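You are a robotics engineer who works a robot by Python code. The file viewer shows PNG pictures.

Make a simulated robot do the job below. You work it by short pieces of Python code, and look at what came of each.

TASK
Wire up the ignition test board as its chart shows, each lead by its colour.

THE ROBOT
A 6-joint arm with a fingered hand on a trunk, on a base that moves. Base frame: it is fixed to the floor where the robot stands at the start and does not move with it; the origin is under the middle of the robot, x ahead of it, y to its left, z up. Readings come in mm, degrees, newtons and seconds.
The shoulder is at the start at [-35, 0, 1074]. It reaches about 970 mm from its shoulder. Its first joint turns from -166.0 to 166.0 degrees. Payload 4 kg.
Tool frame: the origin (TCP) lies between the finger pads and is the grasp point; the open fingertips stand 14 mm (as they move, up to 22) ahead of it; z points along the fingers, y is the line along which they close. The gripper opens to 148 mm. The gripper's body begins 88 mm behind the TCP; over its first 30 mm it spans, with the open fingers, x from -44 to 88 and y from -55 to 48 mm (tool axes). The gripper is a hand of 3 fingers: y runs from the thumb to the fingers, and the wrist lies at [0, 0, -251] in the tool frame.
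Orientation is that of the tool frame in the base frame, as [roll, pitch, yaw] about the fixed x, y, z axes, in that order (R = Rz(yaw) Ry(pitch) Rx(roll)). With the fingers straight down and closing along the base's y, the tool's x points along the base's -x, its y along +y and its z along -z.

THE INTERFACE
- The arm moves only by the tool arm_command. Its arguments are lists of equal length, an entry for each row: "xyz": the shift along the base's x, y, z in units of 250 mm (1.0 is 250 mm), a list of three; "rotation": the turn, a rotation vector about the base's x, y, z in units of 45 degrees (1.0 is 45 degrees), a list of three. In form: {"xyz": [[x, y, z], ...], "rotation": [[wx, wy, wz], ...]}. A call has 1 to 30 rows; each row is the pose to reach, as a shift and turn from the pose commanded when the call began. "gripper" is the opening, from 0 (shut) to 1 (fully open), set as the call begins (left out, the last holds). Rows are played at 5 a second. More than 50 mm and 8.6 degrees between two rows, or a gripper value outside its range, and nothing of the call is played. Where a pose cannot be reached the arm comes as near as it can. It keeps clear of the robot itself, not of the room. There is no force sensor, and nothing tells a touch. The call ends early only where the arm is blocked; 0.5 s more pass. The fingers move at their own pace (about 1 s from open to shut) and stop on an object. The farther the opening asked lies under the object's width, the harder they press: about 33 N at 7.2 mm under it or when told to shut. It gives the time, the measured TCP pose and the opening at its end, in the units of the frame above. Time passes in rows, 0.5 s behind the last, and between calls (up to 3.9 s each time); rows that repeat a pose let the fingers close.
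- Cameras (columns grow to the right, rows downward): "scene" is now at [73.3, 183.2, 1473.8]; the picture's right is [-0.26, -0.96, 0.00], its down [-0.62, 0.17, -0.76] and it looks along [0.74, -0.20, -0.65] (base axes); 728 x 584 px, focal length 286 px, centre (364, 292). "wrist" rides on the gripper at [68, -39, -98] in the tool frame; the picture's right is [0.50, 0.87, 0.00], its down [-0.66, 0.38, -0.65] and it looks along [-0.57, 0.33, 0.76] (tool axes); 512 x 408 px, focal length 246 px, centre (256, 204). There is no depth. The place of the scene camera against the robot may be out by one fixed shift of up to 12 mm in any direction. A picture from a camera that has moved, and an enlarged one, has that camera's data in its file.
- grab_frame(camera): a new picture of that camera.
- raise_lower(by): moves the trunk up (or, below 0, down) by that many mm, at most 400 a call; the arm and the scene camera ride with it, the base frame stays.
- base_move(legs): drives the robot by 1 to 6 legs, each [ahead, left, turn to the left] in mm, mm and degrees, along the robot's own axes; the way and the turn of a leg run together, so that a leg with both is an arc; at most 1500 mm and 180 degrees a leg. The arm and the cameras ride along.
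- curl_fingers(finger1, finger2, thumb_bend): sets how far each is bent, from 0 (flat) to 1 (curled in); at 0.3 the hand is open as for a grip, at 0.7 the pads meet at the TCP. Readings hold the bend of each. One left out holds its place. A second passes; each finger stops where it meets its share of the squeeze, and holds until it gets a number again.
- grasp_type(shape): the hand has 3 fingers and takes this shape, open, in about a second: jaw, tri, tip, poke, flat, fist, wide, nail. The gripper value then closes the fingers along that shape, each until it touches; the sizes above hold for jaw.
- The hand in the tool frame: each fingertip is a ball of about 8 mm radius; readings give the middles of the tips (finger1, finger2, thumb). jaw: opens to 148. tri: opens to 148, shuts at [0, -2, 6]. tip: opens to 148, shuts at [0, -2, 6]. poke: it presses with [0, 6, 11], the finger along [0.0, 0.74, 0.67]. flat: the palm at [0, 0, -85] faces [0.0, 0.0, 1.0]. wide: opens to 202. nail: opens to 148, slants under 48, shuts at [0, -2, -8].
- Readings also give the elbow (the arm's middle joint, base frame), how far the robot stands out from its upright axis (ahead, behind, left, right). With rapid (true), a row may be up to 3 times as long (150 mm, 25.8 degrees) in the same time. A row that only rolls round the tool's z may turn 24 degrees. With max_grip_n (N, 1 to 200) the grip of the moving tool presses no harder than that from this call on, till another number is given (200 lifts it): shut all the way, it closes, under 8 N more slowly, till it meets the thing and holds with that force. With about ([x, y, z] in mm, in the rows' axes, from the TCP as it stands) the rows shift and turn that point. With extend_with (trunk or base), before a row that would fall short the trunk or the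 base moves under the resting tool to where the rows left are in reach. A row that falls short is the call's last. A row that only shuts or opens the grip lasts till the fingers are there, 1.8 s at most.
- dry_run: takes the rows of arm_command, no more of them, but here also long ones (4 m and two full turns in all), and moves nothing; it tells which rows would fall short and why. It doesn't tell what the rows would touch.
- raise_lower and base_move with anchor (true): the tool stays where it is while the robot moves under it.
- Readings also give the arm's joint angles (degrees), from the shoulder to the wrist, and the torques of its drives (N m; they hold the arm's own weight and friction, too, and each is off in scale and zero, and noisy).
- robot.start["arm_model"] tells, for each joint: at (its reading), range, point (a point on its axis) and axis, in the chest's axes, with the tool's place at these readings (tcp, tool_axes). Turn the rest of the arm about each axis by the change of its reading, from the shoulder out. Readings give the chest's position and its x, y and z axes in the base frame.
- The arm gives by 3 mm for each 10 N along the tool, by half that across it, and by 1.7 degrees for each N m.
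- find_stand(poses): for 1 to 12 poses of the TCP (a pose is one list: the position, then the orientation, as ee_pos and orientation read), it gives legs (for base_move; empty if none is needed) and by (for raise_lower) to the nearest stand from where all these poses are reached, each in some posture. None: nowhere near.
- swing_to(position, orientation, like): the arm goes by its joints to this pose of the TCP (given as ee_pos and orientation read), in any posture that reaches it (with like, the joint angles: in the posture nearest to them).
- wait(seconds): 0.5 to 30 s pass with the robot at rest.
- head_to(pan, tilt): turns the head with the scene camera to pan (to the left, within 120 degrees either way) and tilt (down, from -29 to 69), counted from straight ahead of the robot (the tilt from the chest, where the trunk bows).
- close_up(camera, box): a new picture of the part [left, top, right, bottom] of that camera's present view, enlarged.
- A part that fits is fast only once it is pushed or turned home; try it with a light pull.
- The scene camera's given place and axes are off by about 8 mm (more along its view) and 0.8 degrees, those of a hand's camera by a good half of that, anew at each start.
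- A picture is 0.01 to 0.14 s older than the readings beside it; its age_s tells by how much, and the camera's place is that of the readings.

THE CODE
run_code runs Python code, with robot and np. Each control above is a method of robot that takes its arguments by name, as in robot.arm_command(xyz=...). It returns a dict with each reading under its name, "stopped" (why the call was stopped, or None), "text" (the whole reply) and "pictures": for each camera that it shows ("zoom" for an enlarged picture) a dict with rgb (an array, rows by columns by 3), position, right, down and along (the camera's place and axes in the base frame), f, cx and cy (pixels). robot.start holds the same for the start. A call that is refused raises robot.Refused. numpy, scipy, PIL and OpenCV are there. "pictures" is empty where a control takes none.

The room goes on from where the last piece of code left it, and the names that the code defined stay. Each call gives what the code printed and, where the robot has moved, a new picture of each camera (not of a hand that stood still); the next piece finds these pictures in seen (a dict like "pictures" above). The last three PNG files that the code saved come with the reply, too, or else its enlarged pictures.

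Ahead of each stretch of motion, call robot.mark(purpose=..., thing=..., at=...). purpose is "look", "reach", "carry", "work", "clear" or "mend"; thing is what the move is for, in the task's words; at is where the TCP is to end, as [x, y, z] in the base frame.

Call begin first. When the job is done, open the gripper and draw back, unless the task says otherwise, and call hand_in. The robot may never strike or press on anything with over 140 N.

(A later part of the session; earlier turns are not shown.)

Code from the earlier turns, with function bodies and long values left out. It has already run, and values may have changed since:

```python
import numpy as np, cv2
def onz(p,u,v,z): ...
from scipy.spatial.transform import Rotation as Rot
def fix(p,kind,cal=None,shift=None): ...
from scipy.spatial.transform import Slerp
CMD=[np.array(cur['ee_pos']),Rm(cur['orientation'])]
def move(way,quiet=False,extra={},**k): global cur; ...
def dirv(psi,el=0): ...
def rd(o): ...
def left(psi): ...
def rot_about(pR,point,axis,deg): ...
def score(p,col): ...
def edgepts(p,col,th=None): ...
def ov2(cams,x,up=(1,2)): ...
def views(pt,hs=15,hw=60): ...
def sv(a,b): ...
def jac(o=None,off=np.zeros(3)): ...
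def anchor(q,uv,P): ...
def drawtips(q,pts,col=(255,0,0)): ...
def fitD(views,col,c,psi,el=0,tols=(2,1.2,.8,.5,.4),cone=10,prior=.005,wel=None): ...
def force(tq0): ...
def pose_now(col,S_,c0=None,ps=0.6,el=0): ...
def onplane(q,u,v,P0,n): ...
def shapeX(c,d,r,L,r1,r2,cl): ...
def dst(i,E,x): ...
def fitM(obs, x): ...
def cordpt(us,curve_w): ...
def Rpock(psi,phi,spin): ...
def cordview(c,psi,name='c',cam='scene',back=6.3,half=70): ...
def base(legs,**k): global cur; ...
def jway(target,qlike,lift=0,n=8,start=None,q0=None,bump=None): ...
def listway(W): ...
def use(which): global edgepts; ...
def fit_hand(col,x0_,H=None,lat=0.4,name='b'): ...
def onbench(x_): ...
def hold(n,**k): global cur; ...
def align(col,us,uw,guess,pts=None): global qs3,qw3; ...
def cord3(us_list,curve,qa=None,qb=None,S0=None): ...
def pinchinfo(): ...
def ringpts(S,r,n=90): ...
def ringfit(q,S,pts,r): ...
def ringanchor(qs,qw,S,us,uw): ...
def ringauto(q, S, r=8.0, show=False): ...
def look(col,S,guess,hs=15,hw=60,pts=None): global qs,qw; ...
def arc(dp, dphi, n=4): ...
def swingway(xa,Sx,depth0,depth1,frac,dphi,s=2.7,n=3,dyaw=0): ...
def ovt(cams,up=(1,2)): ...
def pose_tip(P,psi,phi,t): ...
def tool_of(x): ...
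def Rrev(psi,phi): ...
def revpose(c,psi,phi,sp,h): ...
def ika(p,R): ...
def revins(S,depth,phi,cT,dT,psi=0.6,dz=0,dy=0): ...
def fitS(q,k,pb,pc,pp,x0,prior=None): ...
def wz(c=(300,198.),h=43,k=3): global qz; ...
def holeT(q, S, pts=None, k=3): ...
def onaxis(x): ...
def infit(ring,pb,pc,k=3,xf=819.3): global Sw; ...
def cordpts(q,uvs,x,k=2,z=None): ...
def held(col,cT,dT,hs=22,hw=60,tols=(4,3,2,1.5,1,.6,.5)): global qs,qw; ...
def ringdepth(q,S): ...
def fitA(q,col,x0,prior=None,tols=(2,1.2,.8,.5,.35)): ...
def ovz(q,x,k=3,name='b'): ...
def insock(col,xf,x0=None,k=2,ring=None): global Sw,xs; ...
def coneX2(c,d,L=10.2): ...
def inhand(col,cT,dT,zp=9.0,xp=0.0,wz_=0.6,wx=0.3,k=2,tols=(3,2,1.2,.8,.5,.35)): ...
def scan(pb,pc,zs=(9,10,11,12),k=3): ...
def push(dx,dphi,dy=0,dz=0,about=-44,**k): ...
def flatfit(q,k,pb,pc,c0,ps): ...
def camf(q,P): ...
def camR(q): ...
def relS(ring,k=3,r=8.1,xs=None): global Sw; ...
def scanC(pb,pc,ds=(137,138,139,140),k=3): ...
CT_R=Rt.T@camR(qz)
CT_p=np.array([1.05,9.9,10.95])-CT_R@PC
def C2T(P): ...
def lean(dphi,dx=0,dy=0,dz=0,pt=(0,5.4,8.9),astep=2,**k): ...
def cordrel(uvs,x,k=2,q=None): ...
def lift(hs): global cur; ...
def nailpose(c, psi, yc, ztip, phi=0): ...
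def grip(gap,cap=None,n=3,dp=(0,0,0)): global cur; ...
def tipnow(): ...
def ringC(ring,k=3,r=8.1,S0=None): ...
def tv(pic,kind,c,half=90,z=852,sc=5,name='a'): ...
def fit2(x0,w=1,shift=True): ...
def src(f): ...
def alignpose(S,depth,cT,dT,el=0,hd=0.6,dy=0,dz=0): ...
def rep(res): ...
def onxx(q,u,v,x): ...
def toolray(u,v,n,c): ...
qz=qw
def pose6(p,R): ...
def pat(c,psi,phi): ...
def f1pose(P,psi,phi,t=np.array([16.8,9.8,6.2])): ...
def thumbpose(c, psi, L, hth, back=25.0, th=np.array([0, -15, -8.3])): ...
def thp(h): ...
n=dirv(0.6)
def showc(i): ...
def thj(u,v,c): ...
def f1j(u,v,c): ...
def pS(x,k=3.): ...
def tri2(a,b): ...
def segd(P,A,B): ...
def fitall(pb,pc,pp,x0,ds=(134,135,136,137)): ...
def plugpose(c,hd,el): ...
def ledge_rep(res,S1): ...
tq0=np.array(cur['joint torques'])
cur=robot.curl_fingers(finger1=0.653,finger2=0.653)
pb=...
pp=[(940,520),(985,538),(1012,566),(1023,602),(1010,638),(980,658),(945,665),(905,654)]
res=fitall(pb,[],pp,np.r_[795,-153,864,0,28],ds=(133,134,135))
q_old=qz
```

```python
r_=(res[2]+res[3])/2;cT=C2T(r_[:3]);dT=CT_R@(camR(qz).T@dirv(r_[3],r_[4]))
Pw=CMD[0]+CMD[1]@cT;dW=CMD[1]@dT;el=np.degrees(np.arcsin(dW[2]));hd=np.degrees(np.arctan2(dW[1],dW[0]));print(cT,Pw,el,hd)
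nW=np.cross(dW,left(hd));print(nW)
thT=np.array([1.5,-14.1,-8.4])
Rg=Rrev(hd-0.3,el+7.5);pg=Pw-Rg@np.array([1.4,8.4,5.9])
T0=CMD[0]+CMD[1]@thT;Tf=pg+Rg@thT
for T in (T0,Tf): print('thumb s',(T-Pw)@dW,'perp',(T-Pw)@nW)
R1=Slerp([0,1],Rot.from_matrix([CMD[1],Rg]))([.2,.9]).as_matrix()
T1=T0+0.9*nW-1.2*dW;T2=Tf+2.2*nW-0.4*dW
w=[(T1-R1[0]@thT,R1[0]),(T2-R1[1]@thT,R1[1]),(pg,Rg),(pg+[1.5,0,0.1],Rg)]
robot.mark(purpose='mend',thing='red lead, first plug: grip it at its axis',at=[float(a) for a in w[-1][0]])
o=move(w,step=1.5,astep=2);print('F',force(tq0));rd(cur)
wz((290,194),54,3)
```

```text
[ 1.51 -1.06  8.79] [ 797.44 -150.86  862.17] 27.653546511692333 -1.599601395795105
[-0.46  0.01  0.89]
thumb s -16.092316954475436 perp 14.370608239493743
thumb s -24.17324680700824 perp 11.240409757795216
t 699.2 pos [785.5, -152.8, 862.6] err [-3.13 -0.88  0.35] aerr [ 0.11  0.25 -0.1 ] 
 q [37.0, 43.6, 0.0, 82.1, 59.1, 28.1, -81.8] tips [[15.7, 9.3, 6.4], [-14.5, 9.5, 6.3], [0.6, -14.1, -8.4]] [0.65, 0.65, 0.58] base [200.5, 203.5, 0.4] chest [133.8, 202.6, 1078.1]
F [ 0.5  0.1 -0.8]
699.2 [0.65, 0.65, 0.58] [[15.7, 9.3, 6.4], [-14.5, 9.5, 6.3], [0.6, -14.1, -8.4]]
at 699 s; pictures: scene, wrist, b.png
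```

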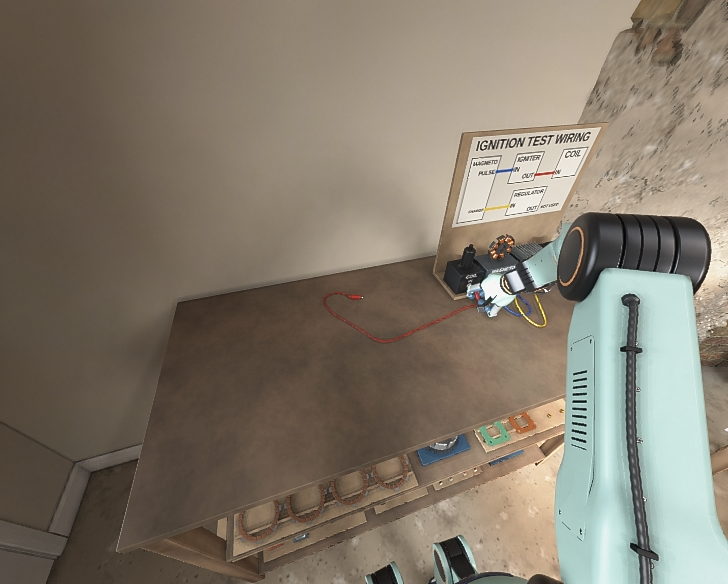

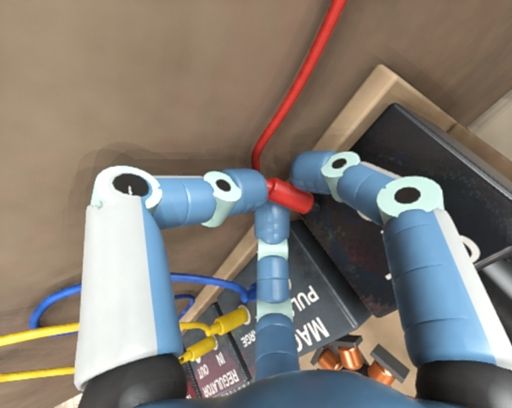

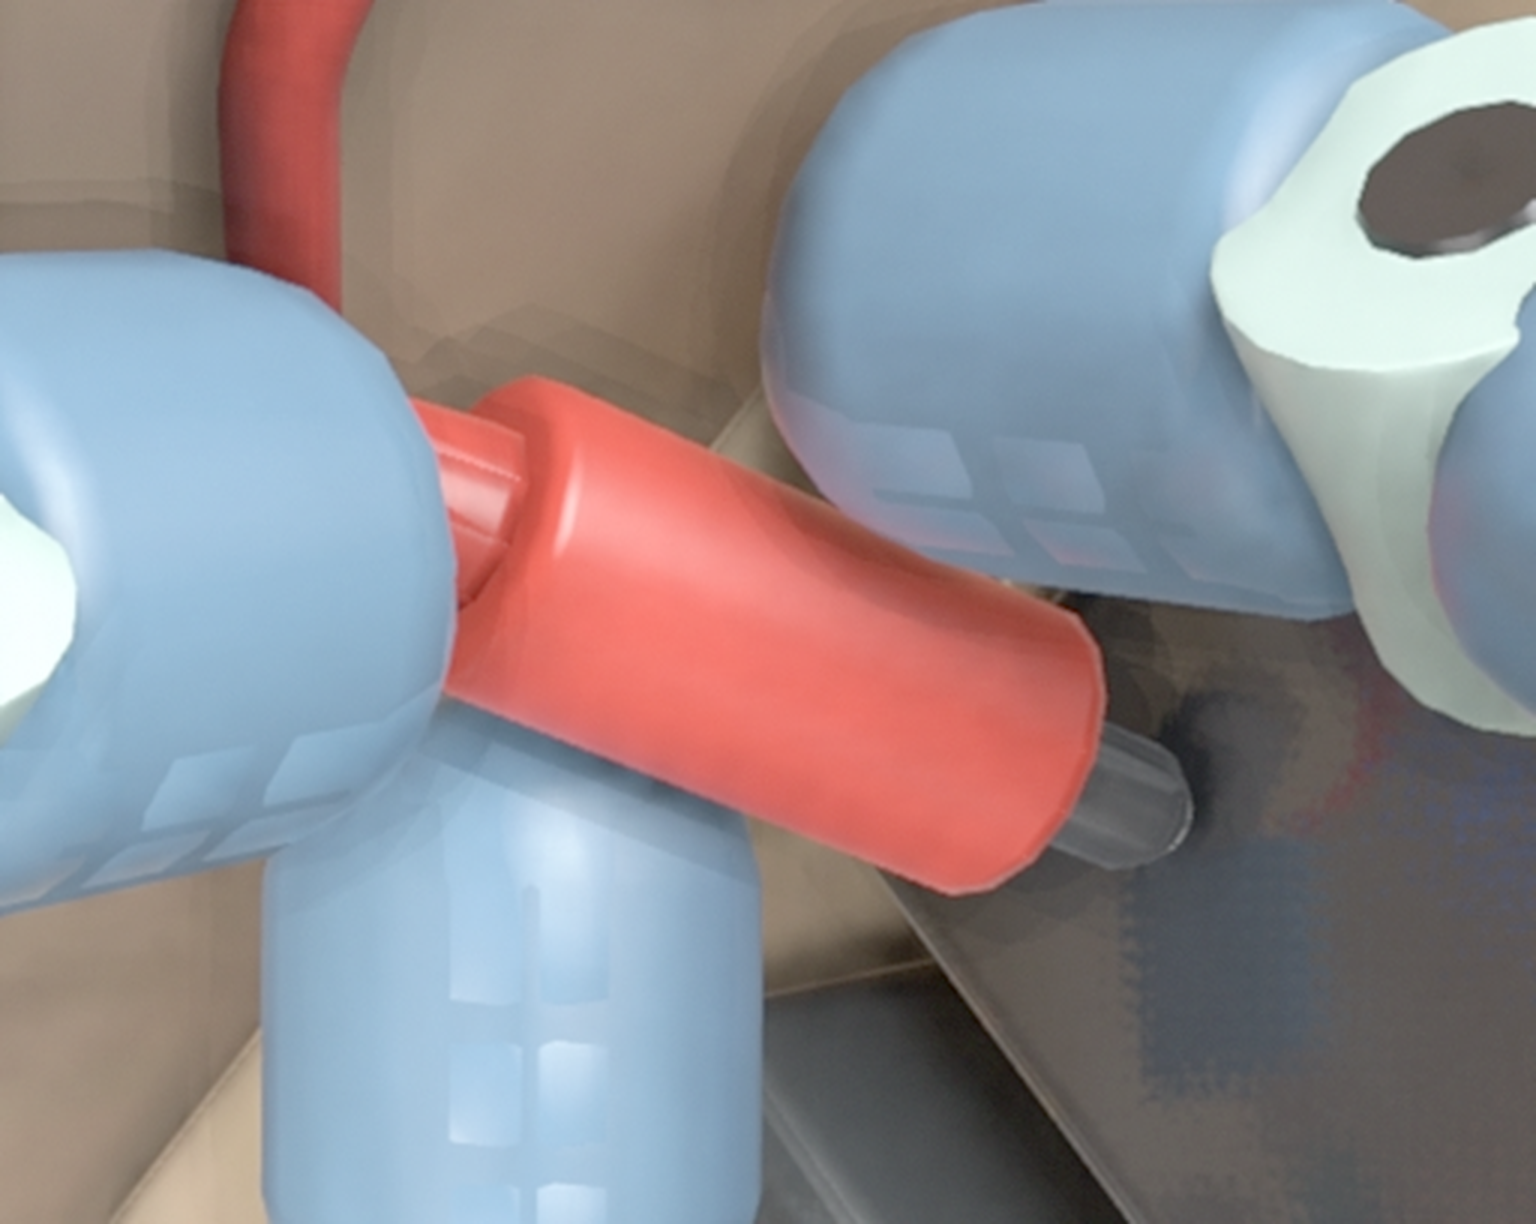

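```python
pb=[(473,407),(500,385),(535,376),(570,385),(640,418),(715,453),(820,501),(1000,583),(1075,616),(1097,650),(1105,695),(1097,750),(1076,805),(1048,850),(1020,875),(985,893),(950,895),(915,885),(840,853),(740,813),(630,767),(520,722),(455,694)]
pc=[(420,400),(460,410)]
pp=[(1115,726),(1155,745),(1185,775),(1193,812),(1178,847),(1145,865),(1108,868),(1070,855)]
res=fitall(pb,pc,pp,np.r_[795,-153,864,0,28],ds=(133,134,135))
for r_ in res[:2]:
    d=dirv(r_[3],r_[4]);E=np.array([807.5,r_[1]+10*d[1],863.5]);se=(E-r_[:3])@d
    print('s_e',se.round(1),'gap to edge',(np.linalg.norm((E-r_[:3]-se*d)[[0,2]])-6.1).round(1),'tail h',((r_[:3]-23.2*d)[2]-2.4-851.5).round(1))
```

```text
None 8 [ 796.1 -152.   864.5   -2.6   29.3] 0.239 depth 133.7 tool [1.6 9.3 4.6] yaw -0.5 pitch 5.7 z@y6 4.3 tip [ 815.4 -152.8  875.3]
None 0 [ 796.9 -152.5  864.1   -2.    30.5] 0.056 depth 134.8 tool [1.1 9.7 5.4] yaw 0.0 pitch 4.5 z@y6 5.1 tip [ 816.  -153.1  875.3]
133 0 [ 795.6 -151.6  864.8   -3.9   27.7] 0.079 depth 133.0 tool [1.9 9.  4.1] yaw -1.7 pitch 7.3 z@y6 3.7 tip [ 815.2 -152.9  875.1]
134 0 [ 796.4 -152.1  864.4   -2.8   29.3] 0.06 depth 134.0 tool [1.4 9.4 4.9] yaw -0.7 pitch 5.8 z@y6 4.5 tip [ 815.7 -153.1  875.2]
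135 0 [ 797.1 -152.6  864.    -1.7   30.9] 0.055 depth 135.0 tool [1.  9.8 5.6] yaw 0.2 pitch 4.1 z@y6 5.3 tip [ 816.1 -153.2  875.4]
s_e 9.5 gap to edge 0.3 tail h -0.8
s_e 8.8 gap to edge -0.2 tail h -1.6
at 699 s; pictures: none, as the robot has not moved
```

```python
cpt=np.array([1.4,-13.6,0.6]);Pc=CMD[0]+CMD[1]@cpt
Rg=Rrev(hd-0.5,el+7.5+2.0);pg=Pc-Rg@cpt
o=move([(pg,Rg)],step=1.2,astep=2.1,quiet=True);print('F',force(tq0))
cur=robot.curl_fingers(finger1=0.686,finger2=0.686);rd(cur);print('F',force(tq0),cur['ee_pos'])
wz((290,194),54,3)
```

```text
F [-0.7  0.2  0.3]
701.1 [0.67, 0.67, 0.57] [[11.9, 4.7, 7.7], [-12.0, 4.9, 6.9], [-0.1, -14.8, -9.7]]
F [ 1.2  0.  -3.8] [786.1, -153.9, 864.4]
at 701 s; pictures: scene, wrist, b.png
```

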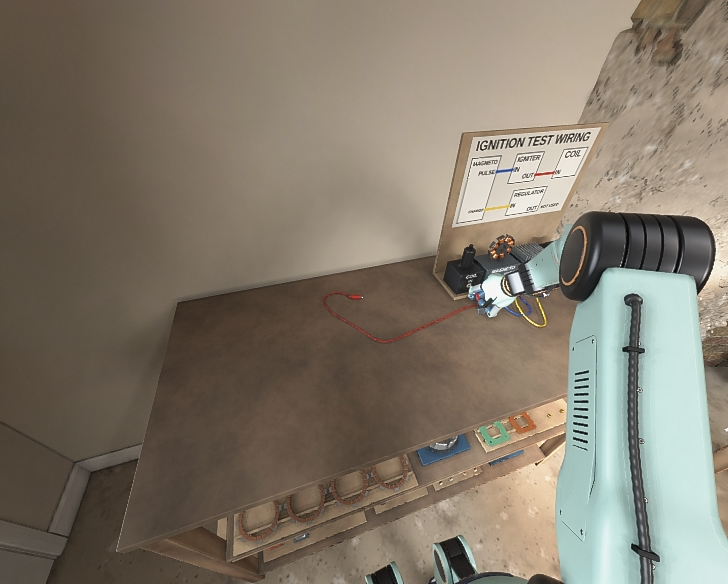

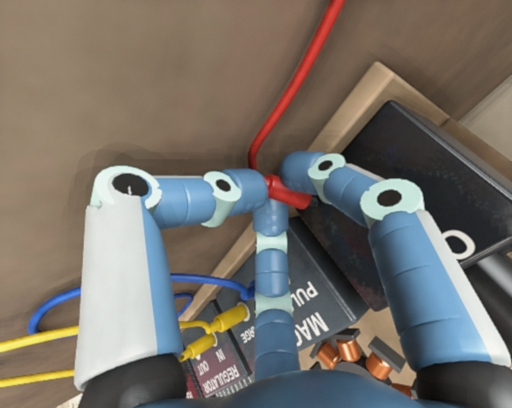

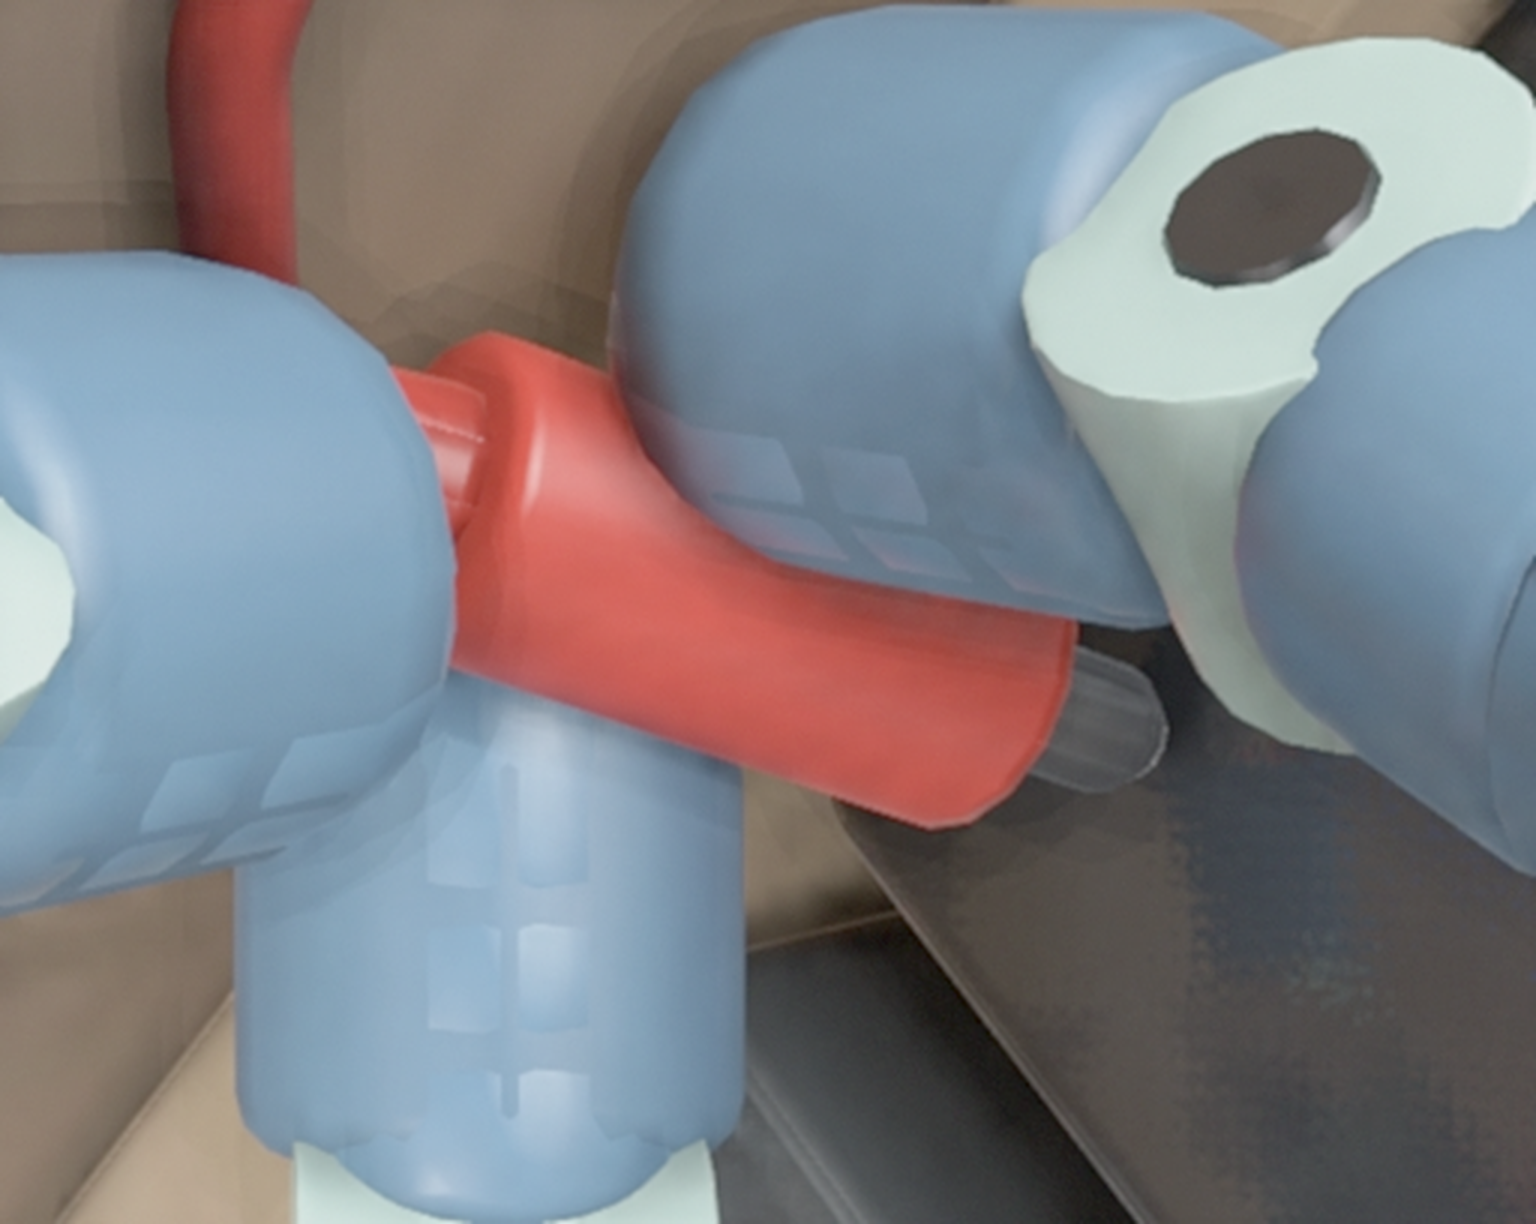

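```python
pb=[(428,369),(458,343),(495,331),(530,340),(600,369),(1078,632),(1071,675),(1055,725),(1030,770),(1003,803),(968,825),(932,829),(895,819),(820,793),(740,765),(640,731),(540,697),(462,670)]
pp=[(1088,649),(1130,665),(1158,692),(1168,730),(1155,768),(1122,789),(1085,793),(1045,780)]
res=fitall(pb,[],pp,np.r_[795,-153,864,0,28],ds=(134,135))
r_=res[1];cT=C2T(r_[:3])+[0,1.5,0.4];dT=CT_R@(camR(qz).T@dirv(r_[3],r_[4]))
Sr=np.array([821.4,-128.7,890.6])
pe,Re,v=alignpose(Sr,-9,cT,dT,el=0,hd=0.6);print(pe,v)
robot.mark(purpose='carry',thing='red lead, first plug to COIL IN',at=[float(a) for a in pe])
p0=CMD[0].copy();pm,Rmm,_=plugpose([792.5,-141,879],1.5,16)
o=move([(p0+[-1.5,0,3.5],CMD[1]),(pm,Rmm),(pe,Re)],step=4,astep=3.5);rd(cur);tq0=np.array(cur['joint torques'])
wz((294,194),54,3)
```

```text
None 8 [ 794.5 -151.6  862.9   -0.8   28.5] 0.285 depth 132.9 tool [2.7 7.1 5.4] yaw 1.1 pitch 8.7 z@y6 5.2 tip [ 814.  -151.8  873.4]
None 0 [ 795.3 -152.1  862.5   -1.1   28.7] 0.05 depth 133.9 tool [2.3 7.6 6.1] yaw 0.8 pitch 8.5 z@y6 5.9 tip [ 814.7 -152.5  873.2]
134 0 [ 795.3 -152.1  862.5   -1.    28.8] 0.049 depth 134.0 tool [2.2 7.6 6.2] yaw 0.9 pitch 8.3 z@y6 6.0 tip [ 814.8 -152.5  873.2]
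135 0 [ 796.1 -152.6  862.1    0.1   30.5] 0.06 depth 135.0 tool [1.7 8.  7. ] yaw 1.8 pitch 6.7 z@y6 6.8 tip [ 815.2 -152.6  873.4]
[ 780.26 -131.27  895.72] [-0.15  8.49]
t 703.8 pos [777.0, -133.8, 895.8] err [-3.26 -2.53  0.08] aerr [-0.2   0.29 -0.25] 
 q [31.3, 48.8, 0.0, 56.2, 10.5, 59.9, -34.7] tips [[12.0, 8.0, 7.3], [-12.3, 6.5, 5.9], [-0.5, -13.4, -7.4]] [0.67, 0.66, 0.57] base [200.5, 203.5, 0.4] chest [133.9, 202.6, 1078.1]
703.8 [0.67, 0.66, 0.57] [[12.0, 8.0, 7.3], [-12.3, 6.5, 5.9], [-0.5, -13.4, -7.4]]
at 704 s; pictures: scene, wrist, b.png
```

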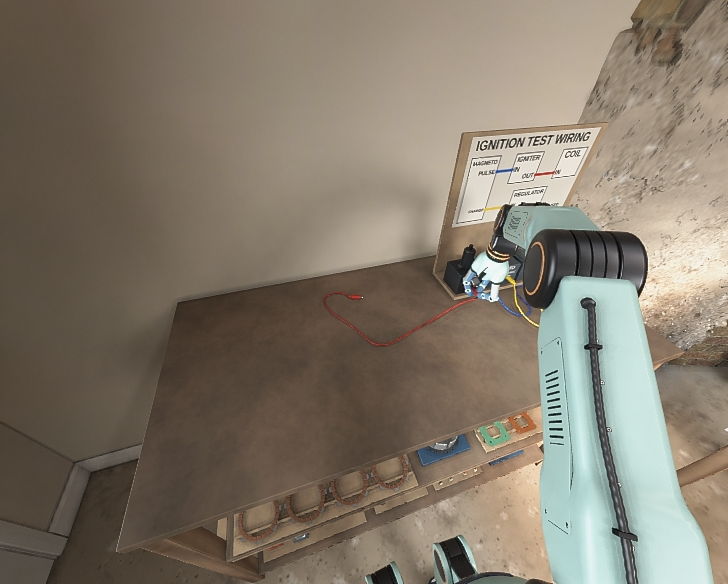

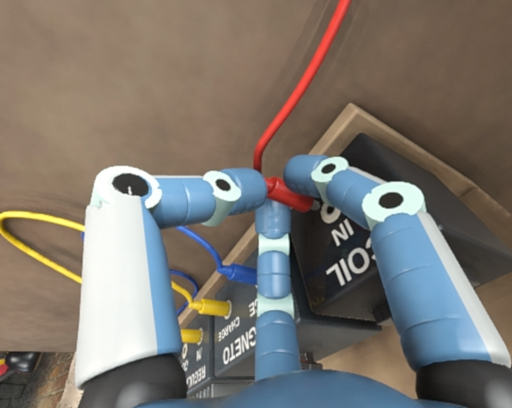

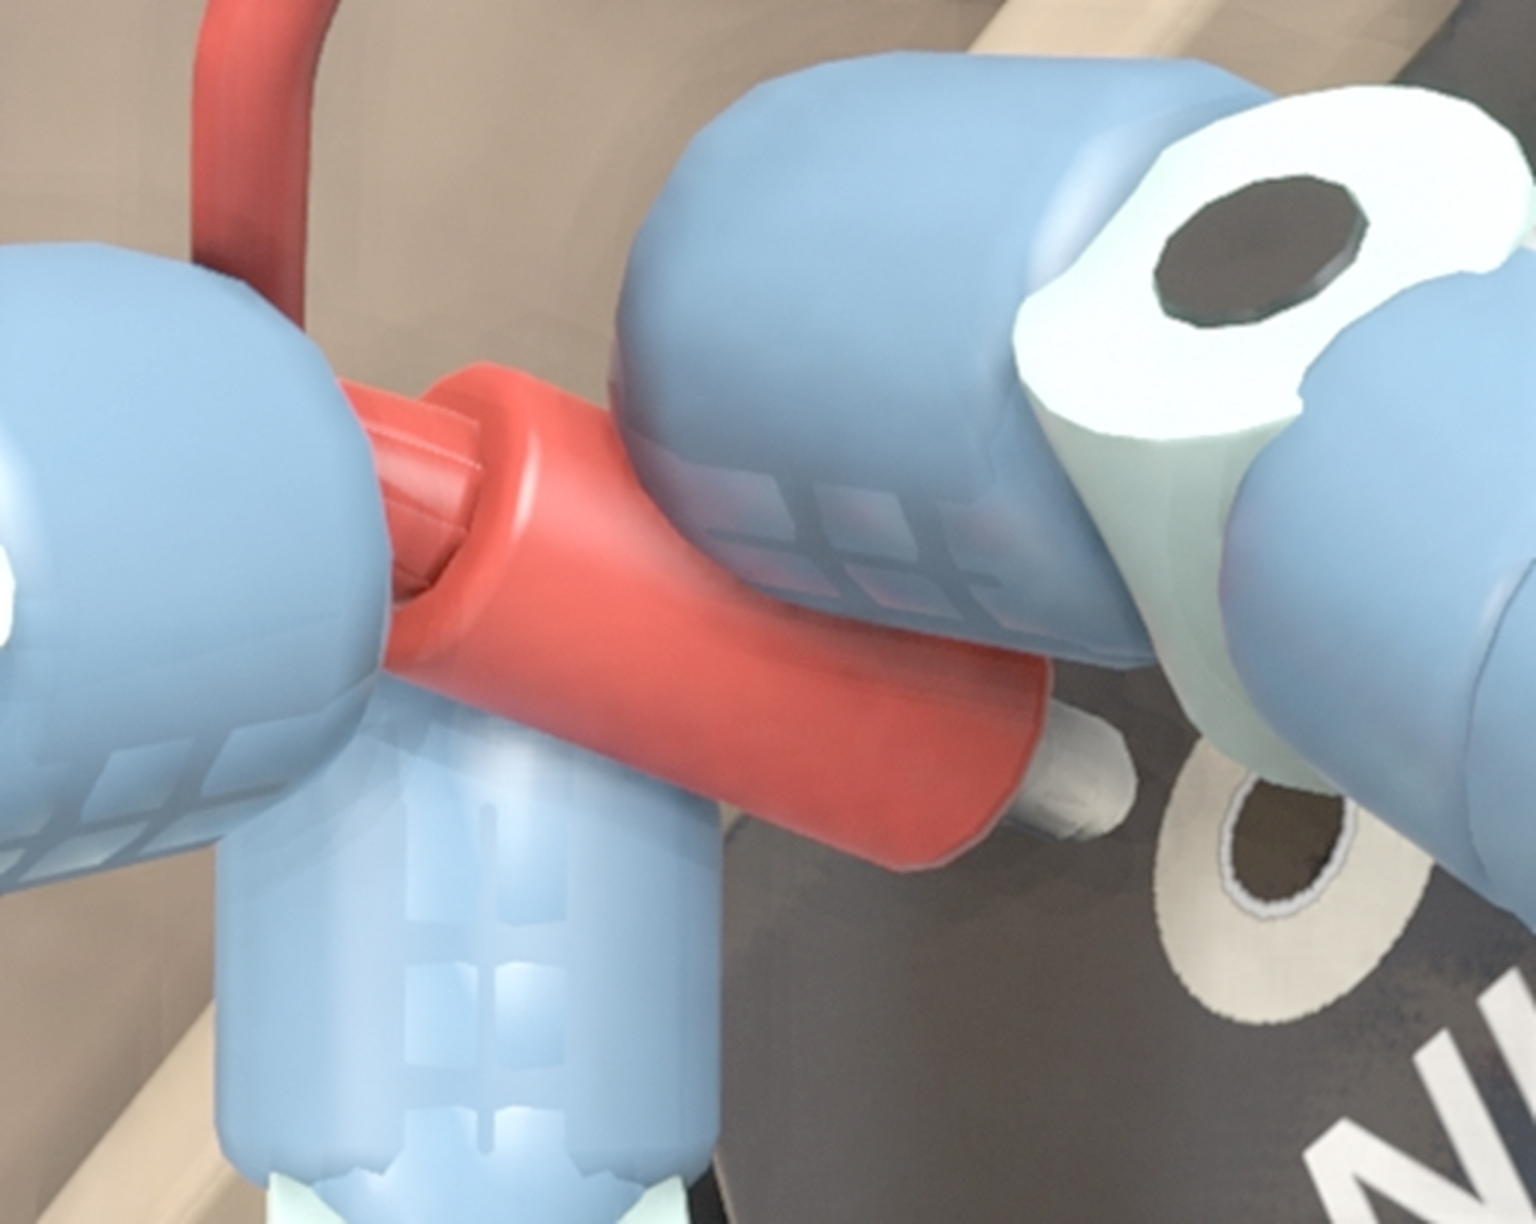

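```python
Sw=np.array([818.0,-130.7,891.3])
ring=[(1198,745),(1172,785),(1158,835),(1154,885),(1162,938),(1185,985),(1220,1015),(1265,1025),(1315,1012),(1360,980),(1398,932),(1425,875)]
Sf,S1=ringC(ring)
pb=[(422,398),(452,374),(487,362),(522,372),(600,405),(1051,668),(1048,705),(1034,755),(1012,800),(982,836),(945,862),(905,871),(870,862),(800,835),(720,803),(620,763),(510,719),(400,675)]
pc=[(350,381),(390,391),(415,398)]
pp=[(1062,703),(1102,719),(1127,745),(1137,782),(1126,815),(1095,836),(1058,840),(1018,828)]
res=fitall(pb,pc,pp,np.r_[787,-131,891,0,0],ds=(134,135,136))
for r_ in res: print(r_[:3]+22.2*dirv(r_[3],r_[4])-Sf,r_[:3]+22.2*dirv(r_[3],r_[4])-S1)
print('S CMD',CMD[0]+CMD[1]@C2T(Sf),CMD[0]+CMD[1]@C2T(S1))
```

```text
ring free [ 817.43 -130.65  891.75] 0.52 cam [ 44.61   3.42 146.9 ] | on old depth [ 817.88 -130.99  891.37] cam [ 44.78   3.5  147.55]
None 8 [ 787.3 -131.8  891.    -0.8    1.2] 0.242 depth 135.1 tool [1.5 9.9 6.2] yaw -0.5 pitch 7.1 z@y6 5.7 tip [ 809.5 -132.1  891.5]
None 0 [ 787.8 -132.2  890.4   -1.     1.5] 0.052 depth 136.0 tool [ 1.1 10.3  6.9] yaw -0.7 pitch 6.8 z@y6 6.4 tip [ 810.  -132.6  890.9]
134 0 [ 786.8 -131.2  891.8   -2.7   -1.5] 0.078 depth 134.0 tool [2.1 9.5 5.3] yaw -2.4 pitch 9.8 z@y6 4.7 tip [ 809.  -132.3  891.2]
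135 0 [ 787.3 -131.7  891.1   -1.9   -0.1] 0.059 depth 135.0 tool [1.6 9.9 6.1] yaw -1.6 pitch 8.4 z@y6 5.5 tip [ 809.5 -132.5  891.1]
136 0 [ 787.8 -132.2  890.4   -1.1    1.5] 0.051 depth 136.0 tool [ 1.1 10.3  6.9] yaw -0.7 pitch 6.9 z@y6 6.4 tip [ 810.  -132.6  890.9]
[-7.9  -1.43 -0.29] [-8.36 -1.09  0.09]
[-7.41 -1.95 -0.8 ] [-7.86 -1.61 -0.42]
[-8.44 -1.62 -0.52] [-8.89 -1.28 -0.14]
[-7.92 -1.81 -0.68] [-8.37 -1.46 -0.3 ]
[-7.42 -1.95 -0.8 ] [-7.87 -1.61 -0.42]
S CMD [ 821.02 -128.55  891.89] [ 821.47 -128.89  891.51]
at 704 s; pictures: none, as the robot has not moved
```

```python
r_=(res[3]+res[4])/2;PC=camf(qz,r_[:3]);DC=camR(qz).T@dirv(r_[3],r_[4]);cT=CT_p+CT_R@PC;dT=CT_R@DC
T_=CMD[0]+CMD[1]@(cT+22.2*dT);p,R=rot_about((CMD[0],CMD[1]),T_,[0,0,1],1.3)
pA=p+[0,2.0,0.9]
robot.mark(purpose='work',thing='red lead, first plug into COIL IN',at=[float(a) for a in pA+19*n])
o=move([(pA+4*n,R),(pA+10.8*n,R)],step=2.3);print('F',force(tq0));rd(cur)
wz((294,194),54,3)
```

```text
t 705.5 pos [786.9, -130.7, 897.6] err [-4.18 -0.79  0.98] aerr [-0.21  0.29 -0.25] 
 q [30.8, 50.6, 0.0, 52.2, 10.2, 62.1, -34.9] tips [[10.5, 5.8, 6.9], [-12.1, 5.4, 6.9], [-0.5, -13.4, -7.4]] [0.67, 0.67, 0.57] base [200.4, 203.5, 0.4] chest [133.5, 202.6, 1078.1]
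F [2.3 0.4 0.4]
705.5 [0.67, 0.67, 0.57] [[10.5, 5.8, 6.9], [-12.1, 5.4, 6.9], [-0.5, -13.4, -7.4]]
at 706 s; pictures: scene, wrist, b.png
```

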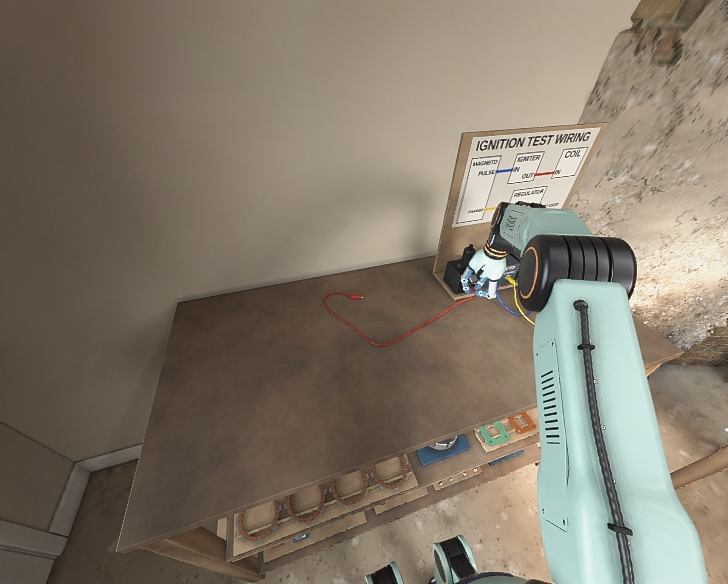

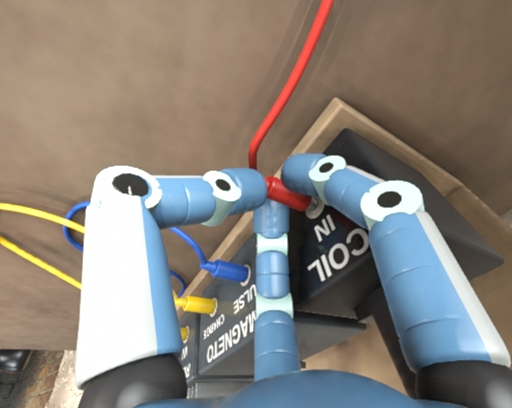

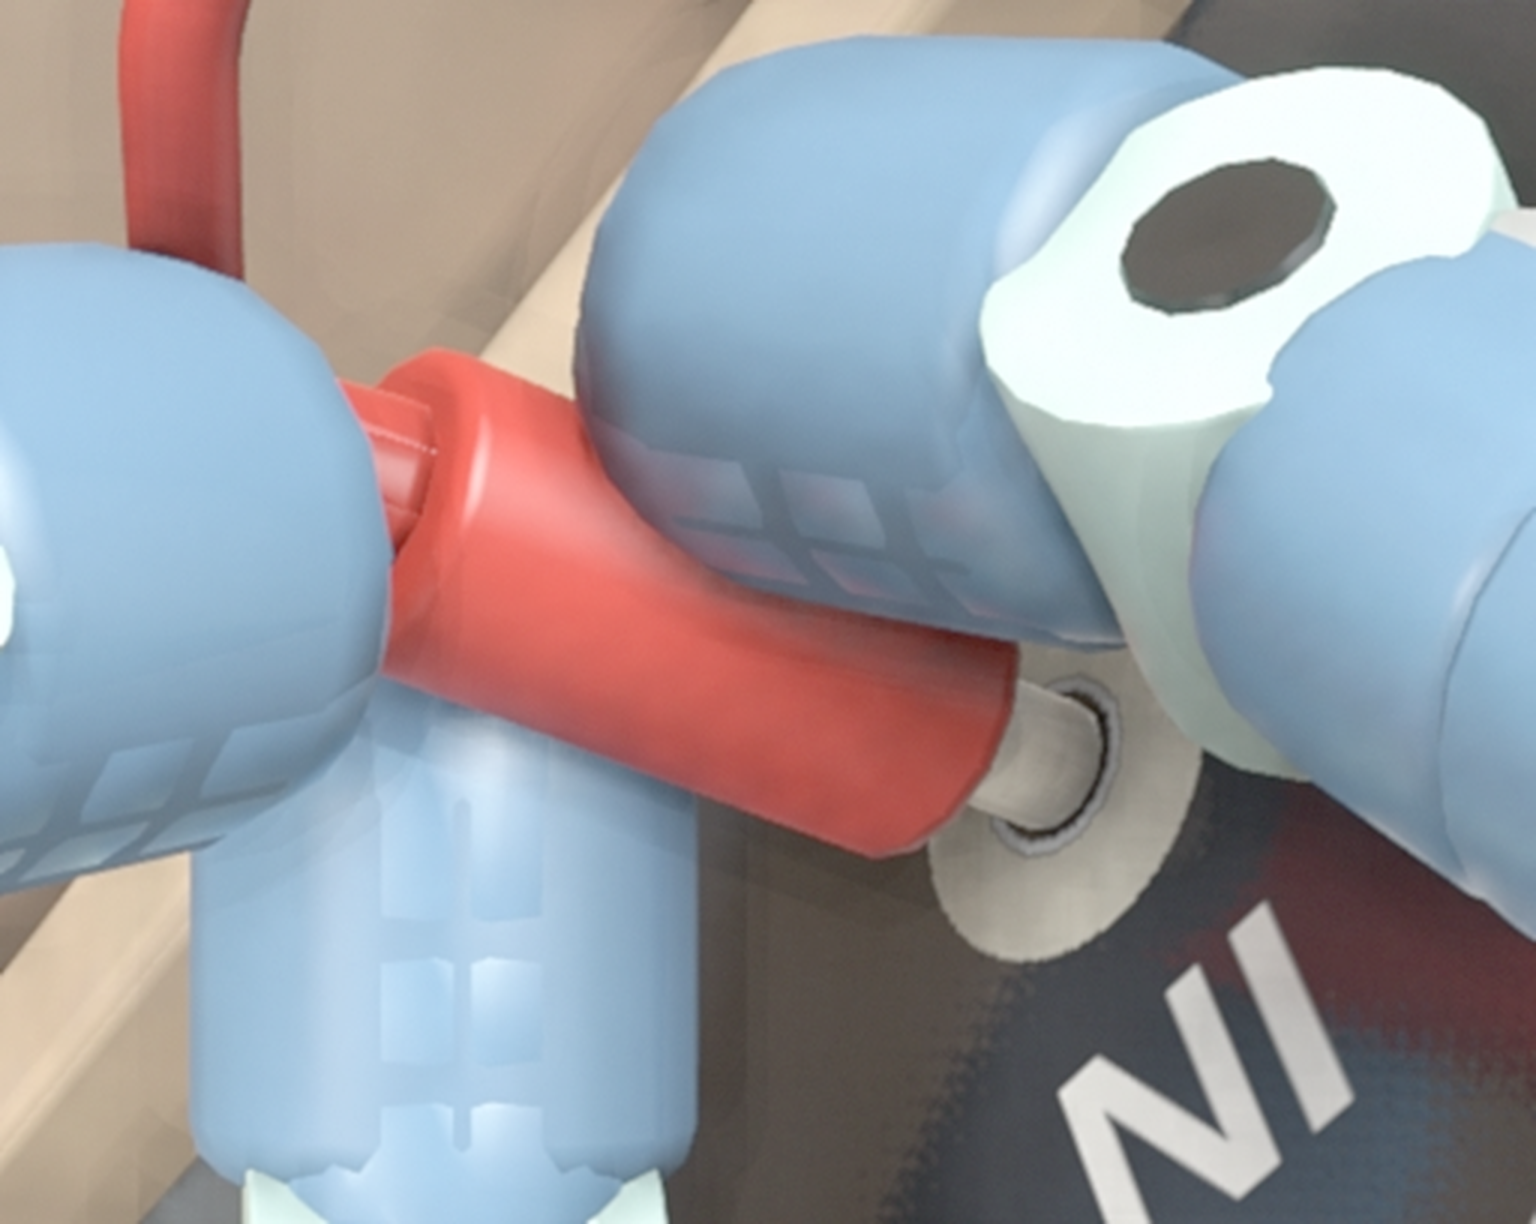

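```python
o=move([(CMD[0]+5*n,R)],step=1.7);print('F',force(tq0));rd(cur)
wz((290,194),54,3)
```

```text
t 706.9 pos [791.9, -131.5, 898.3] err [-4.18 -1.65  1.68] aerr [-0.2   0.19 -0.35] 
 q [30.7, 51.4, 0.0, 50.5, 10.1, 62.8, -34.7] tips [[12.9, 6.9, 6.7], [-11.1, 7.4, 8.0], [-0.5, -13.4, -7.4]] [0.67, 0.66, 0.57] base [200.5, 203.5, 0.4] chest [133.3, 202.5, 1078.0]
F [4.5 1.7 1.6]
706.9 [0.67, 0.66, 0.57] [[12.9, 6.9, 6.7], [-11.1, 7.4, 8.0], [-0.5, -13.4, -7.4]]
at 707 s; pictures: scene, wrist, b.png
```

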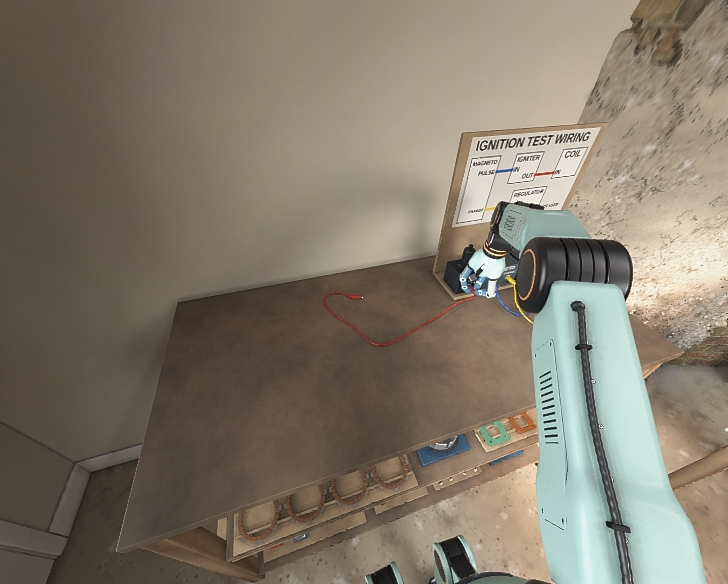

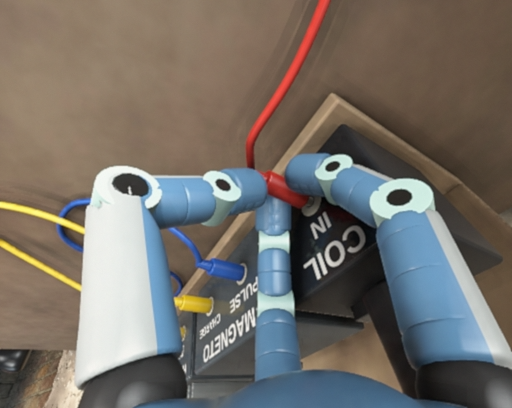

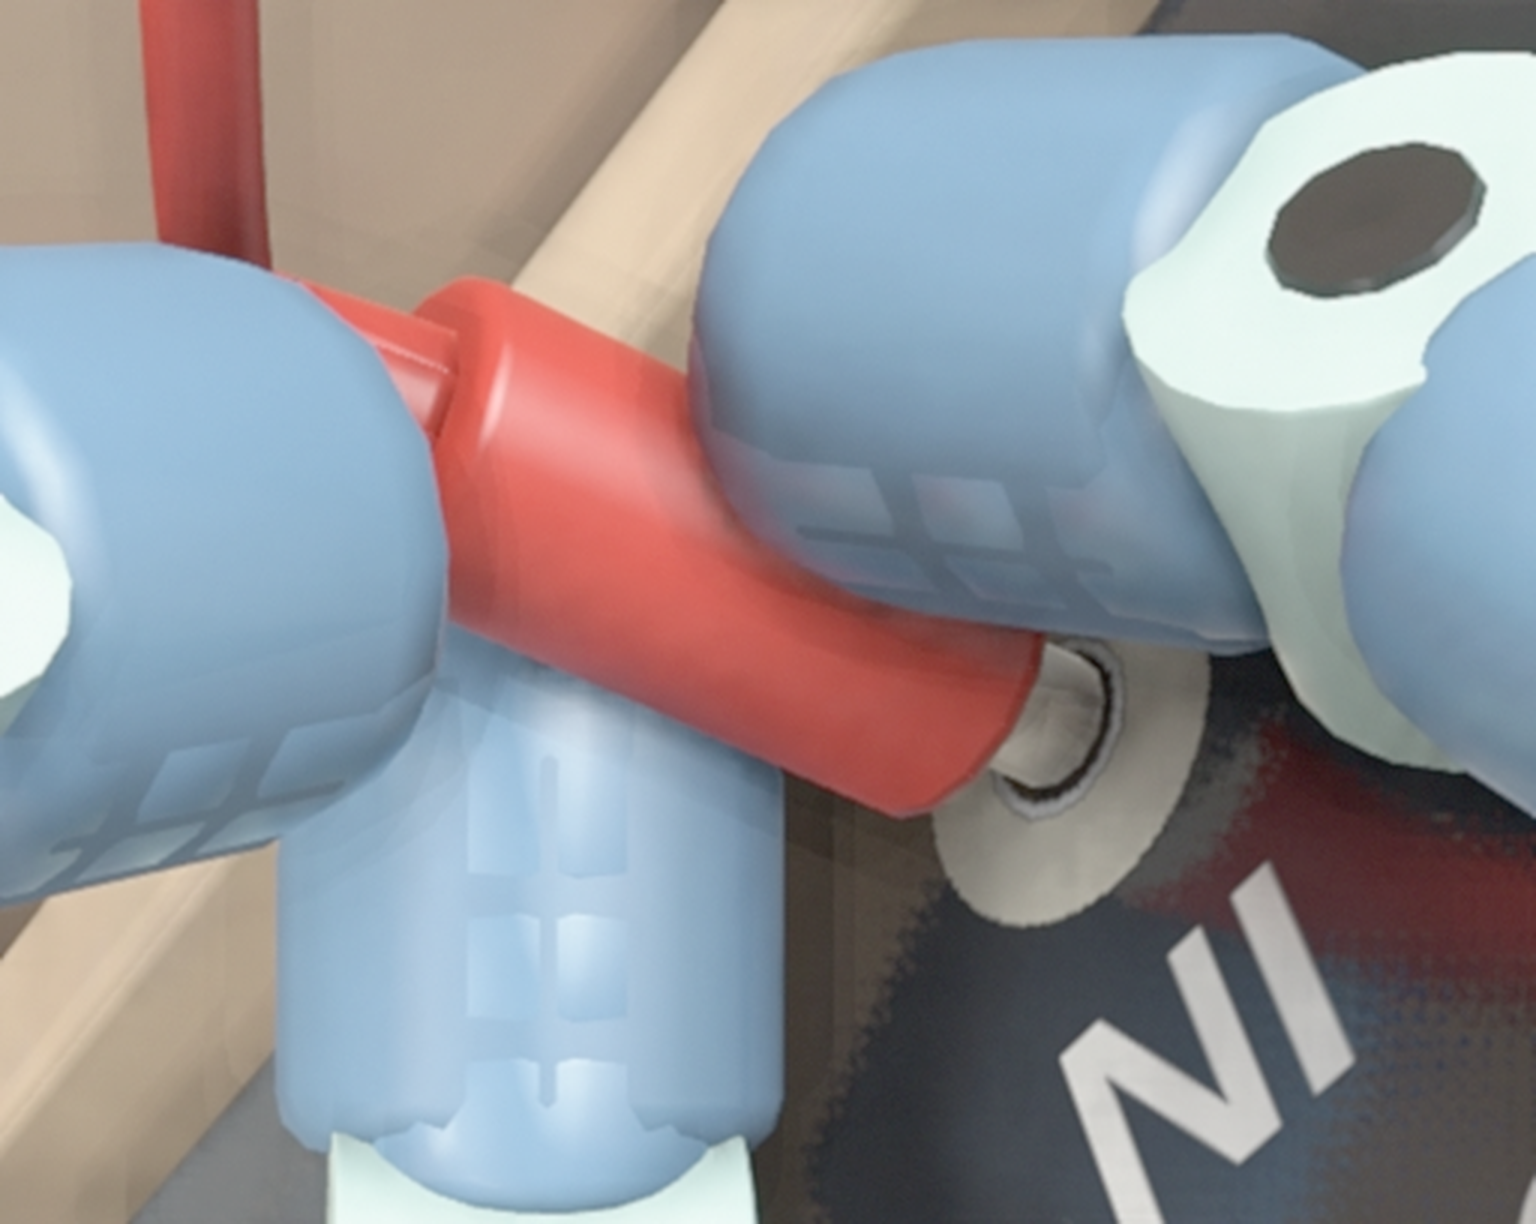

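```python
ring=[(934,825),(945,870),(975,908),(1025,927),(1075,915),(1125,875),(1168,815),(1196,750),(1208,695),(1207,660)]
Sf,S1=ringC(ring)
pb=[(413,311),(442,287),(475,276),(508,285),(590,324),(680,368),(1044,642),(1033,685),(1012,730),(988,768),(962,795),(930,813),(897,817),(860,803),(790,772),(700,731),(600,687),(500,643),(455,622)]
pc=[(310,284),(360,298),(405,310)]
res=fitall(pb,pc,[],np.r_[798,-131,891,0,0],ds=(134,135,136))
for r_ in res: print(r_[:3]+22.2*dirv(r_[3],r_[4])-Sf,r_[:3]+22.2*dirv(r_[3],r_[4])-S1)
print('S tool',C2T(Sf),C2T(S1))
q_old=qz;wz((290,194),54,3)
```

```text
ring free [ 817.54 -130.83  891.03] 0.36 cam [ 31.84  -0.78 143.09] | on old depth [ 817.55 -130.86  890.99] cam [ 31.83  -0.79 143.13]
None 0 [ 798.1 -130.2  890.     2.3    7.8] 0.089 depth 134.8 tool [2.1 6.5 7.8] yaw 1.4 pitch 0.5 z@y6 7.8 tip [ 820.  -129.3  893. ]
None 0 [ 798.1 -130.2  890.     2.3    7.8] 0.089 depth 134.8 tool [2.1 6.5 7.8] yaw 1.4 pitch 0.5 z@y6 7.8 tip [ 820.  -129.3  893. ]
134 0 [ 797.6 -129.8  890.6    1.2    5.8] 0.092 depth 134.0 tool [2.5 6.1 7.1] yaw 0.3 pitch 2.5 z@y6 7.1 tip [ 819.7 -129.4  892.9]
135 0 [ 798.1 -130.3  889.9    2.5    8.2] 0.088 depth 135.0 tool [2.1 6.5 7.9] yaw 1.6 pitch 0.2 z@y6 7.9 tip [ 820.1 -129.3  893. ]
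136 0 [ 798.6 -130.7  889.2    3.9   10.7] 0.099 depth 136.0 tool [1.6 6.9 8.7] yaw 3.0 pitch -2.3 z@y6 8.7 tip [ 820.4 -129.2  893.3]
[2.49 1.5  1.99] [2.48 1.52 2.03]
[2.49 1.5  1.99] [2.48 1.52 2.03]
[2.19 1.44 1.83] [2.18 1.47 1.87]
[2.55 1.51 2.02] [2.54 1.53 2.06]
[2.85 1.61 2.27] [2.84 1.63 2.31]
S tool [ 1.23 25.87  9.58] [ 1.21 25.87  9.62]
at 707 s; pictures: b.png
```

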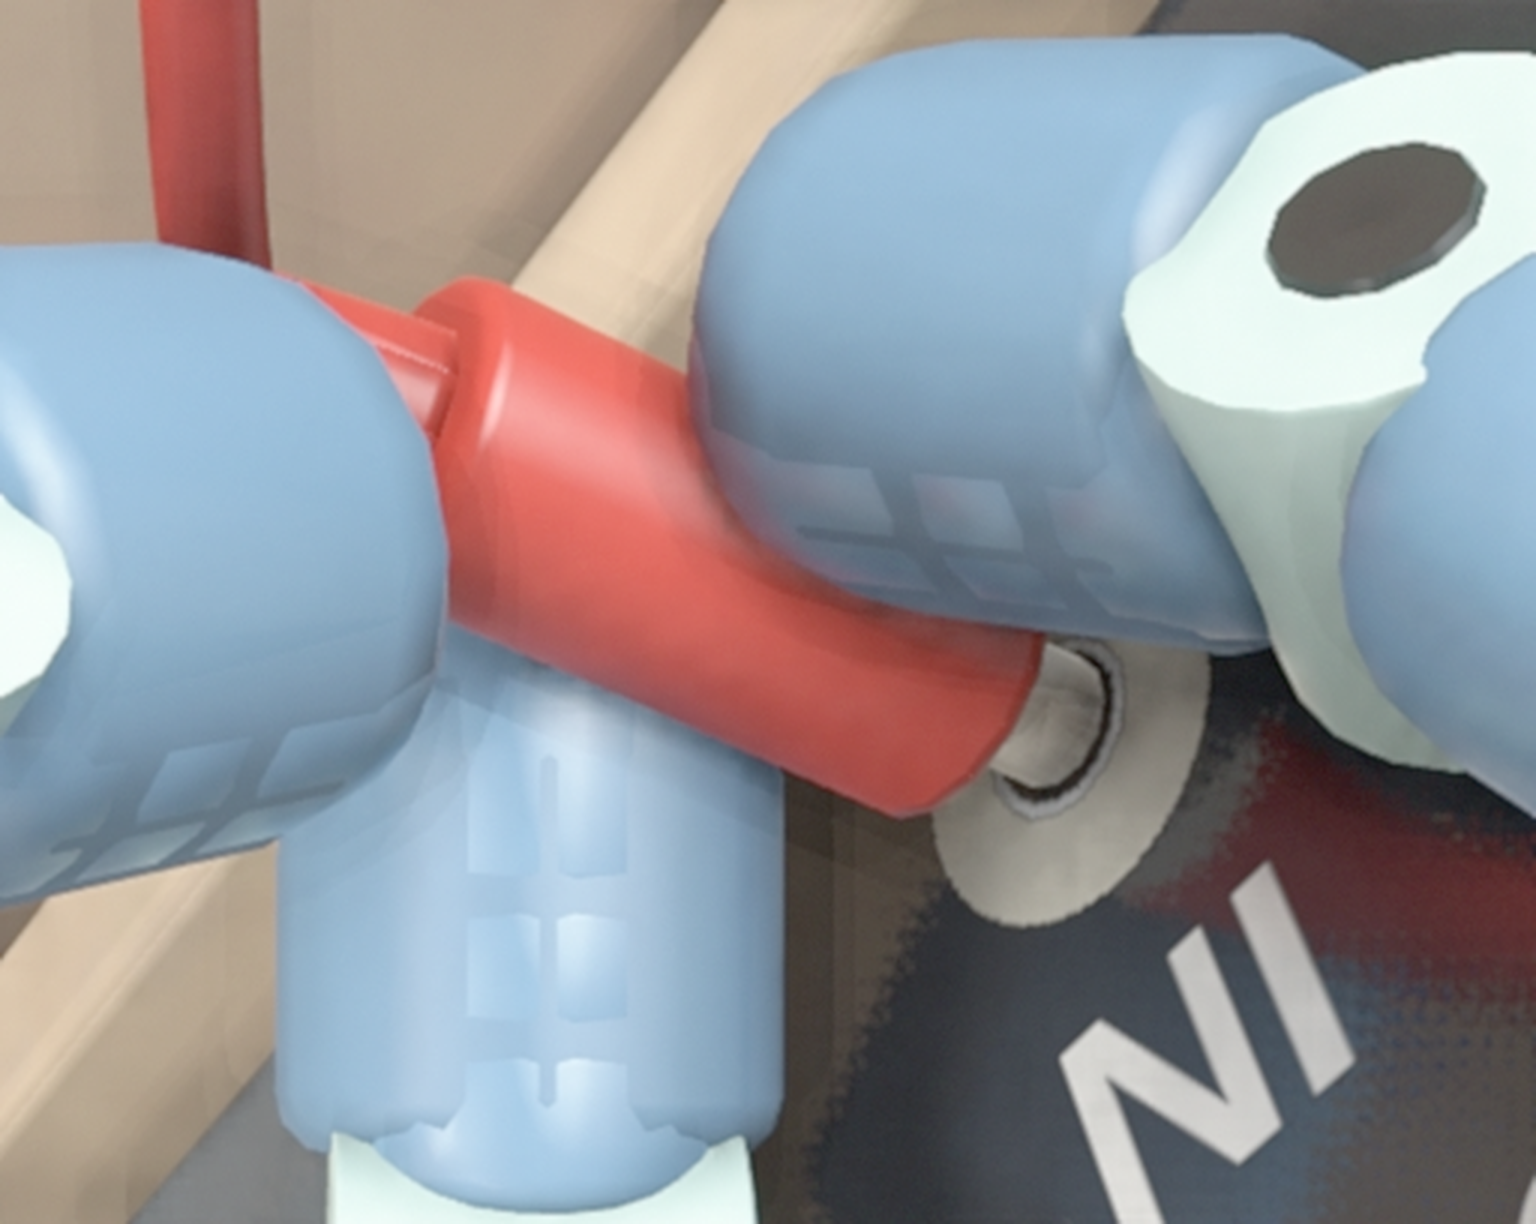

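```python
o=move([(CMD[0]+3.5*n+[0,-0.3,0.5],R)],step=1.8);print('F',force(tq0));rd(cur)
wz((290,194),54,3)
```

```text
t 707.8 pos [794.9, -131.2, 898.2] err [-4.68 -1.08  1.08] aerr [-0.19 -0.41 -0.25] 
 q [30.6, 51.5, 0.0, 50.3, 10.4, 62.5, -34.6] tips [[9.7, 4.2, 7.4], [-11.6, 1.6, 4.5], [-0.5, -13.4, -7.4]] [0.68, 0.69, 0.57] base [200.4, 203.6, 0.4] chest [132.3, 204.0, 1080.1]
F [ 6.1 -0.6  1.7]
707.8 [0.68, 0.69, 0.57] [[9.7, 4.2, 7.4], [-11.6, 1.6, 4.5], [-0.5, -13.4, -7.4]]
at 708 s; pictures: scene, wrist, b.png
```

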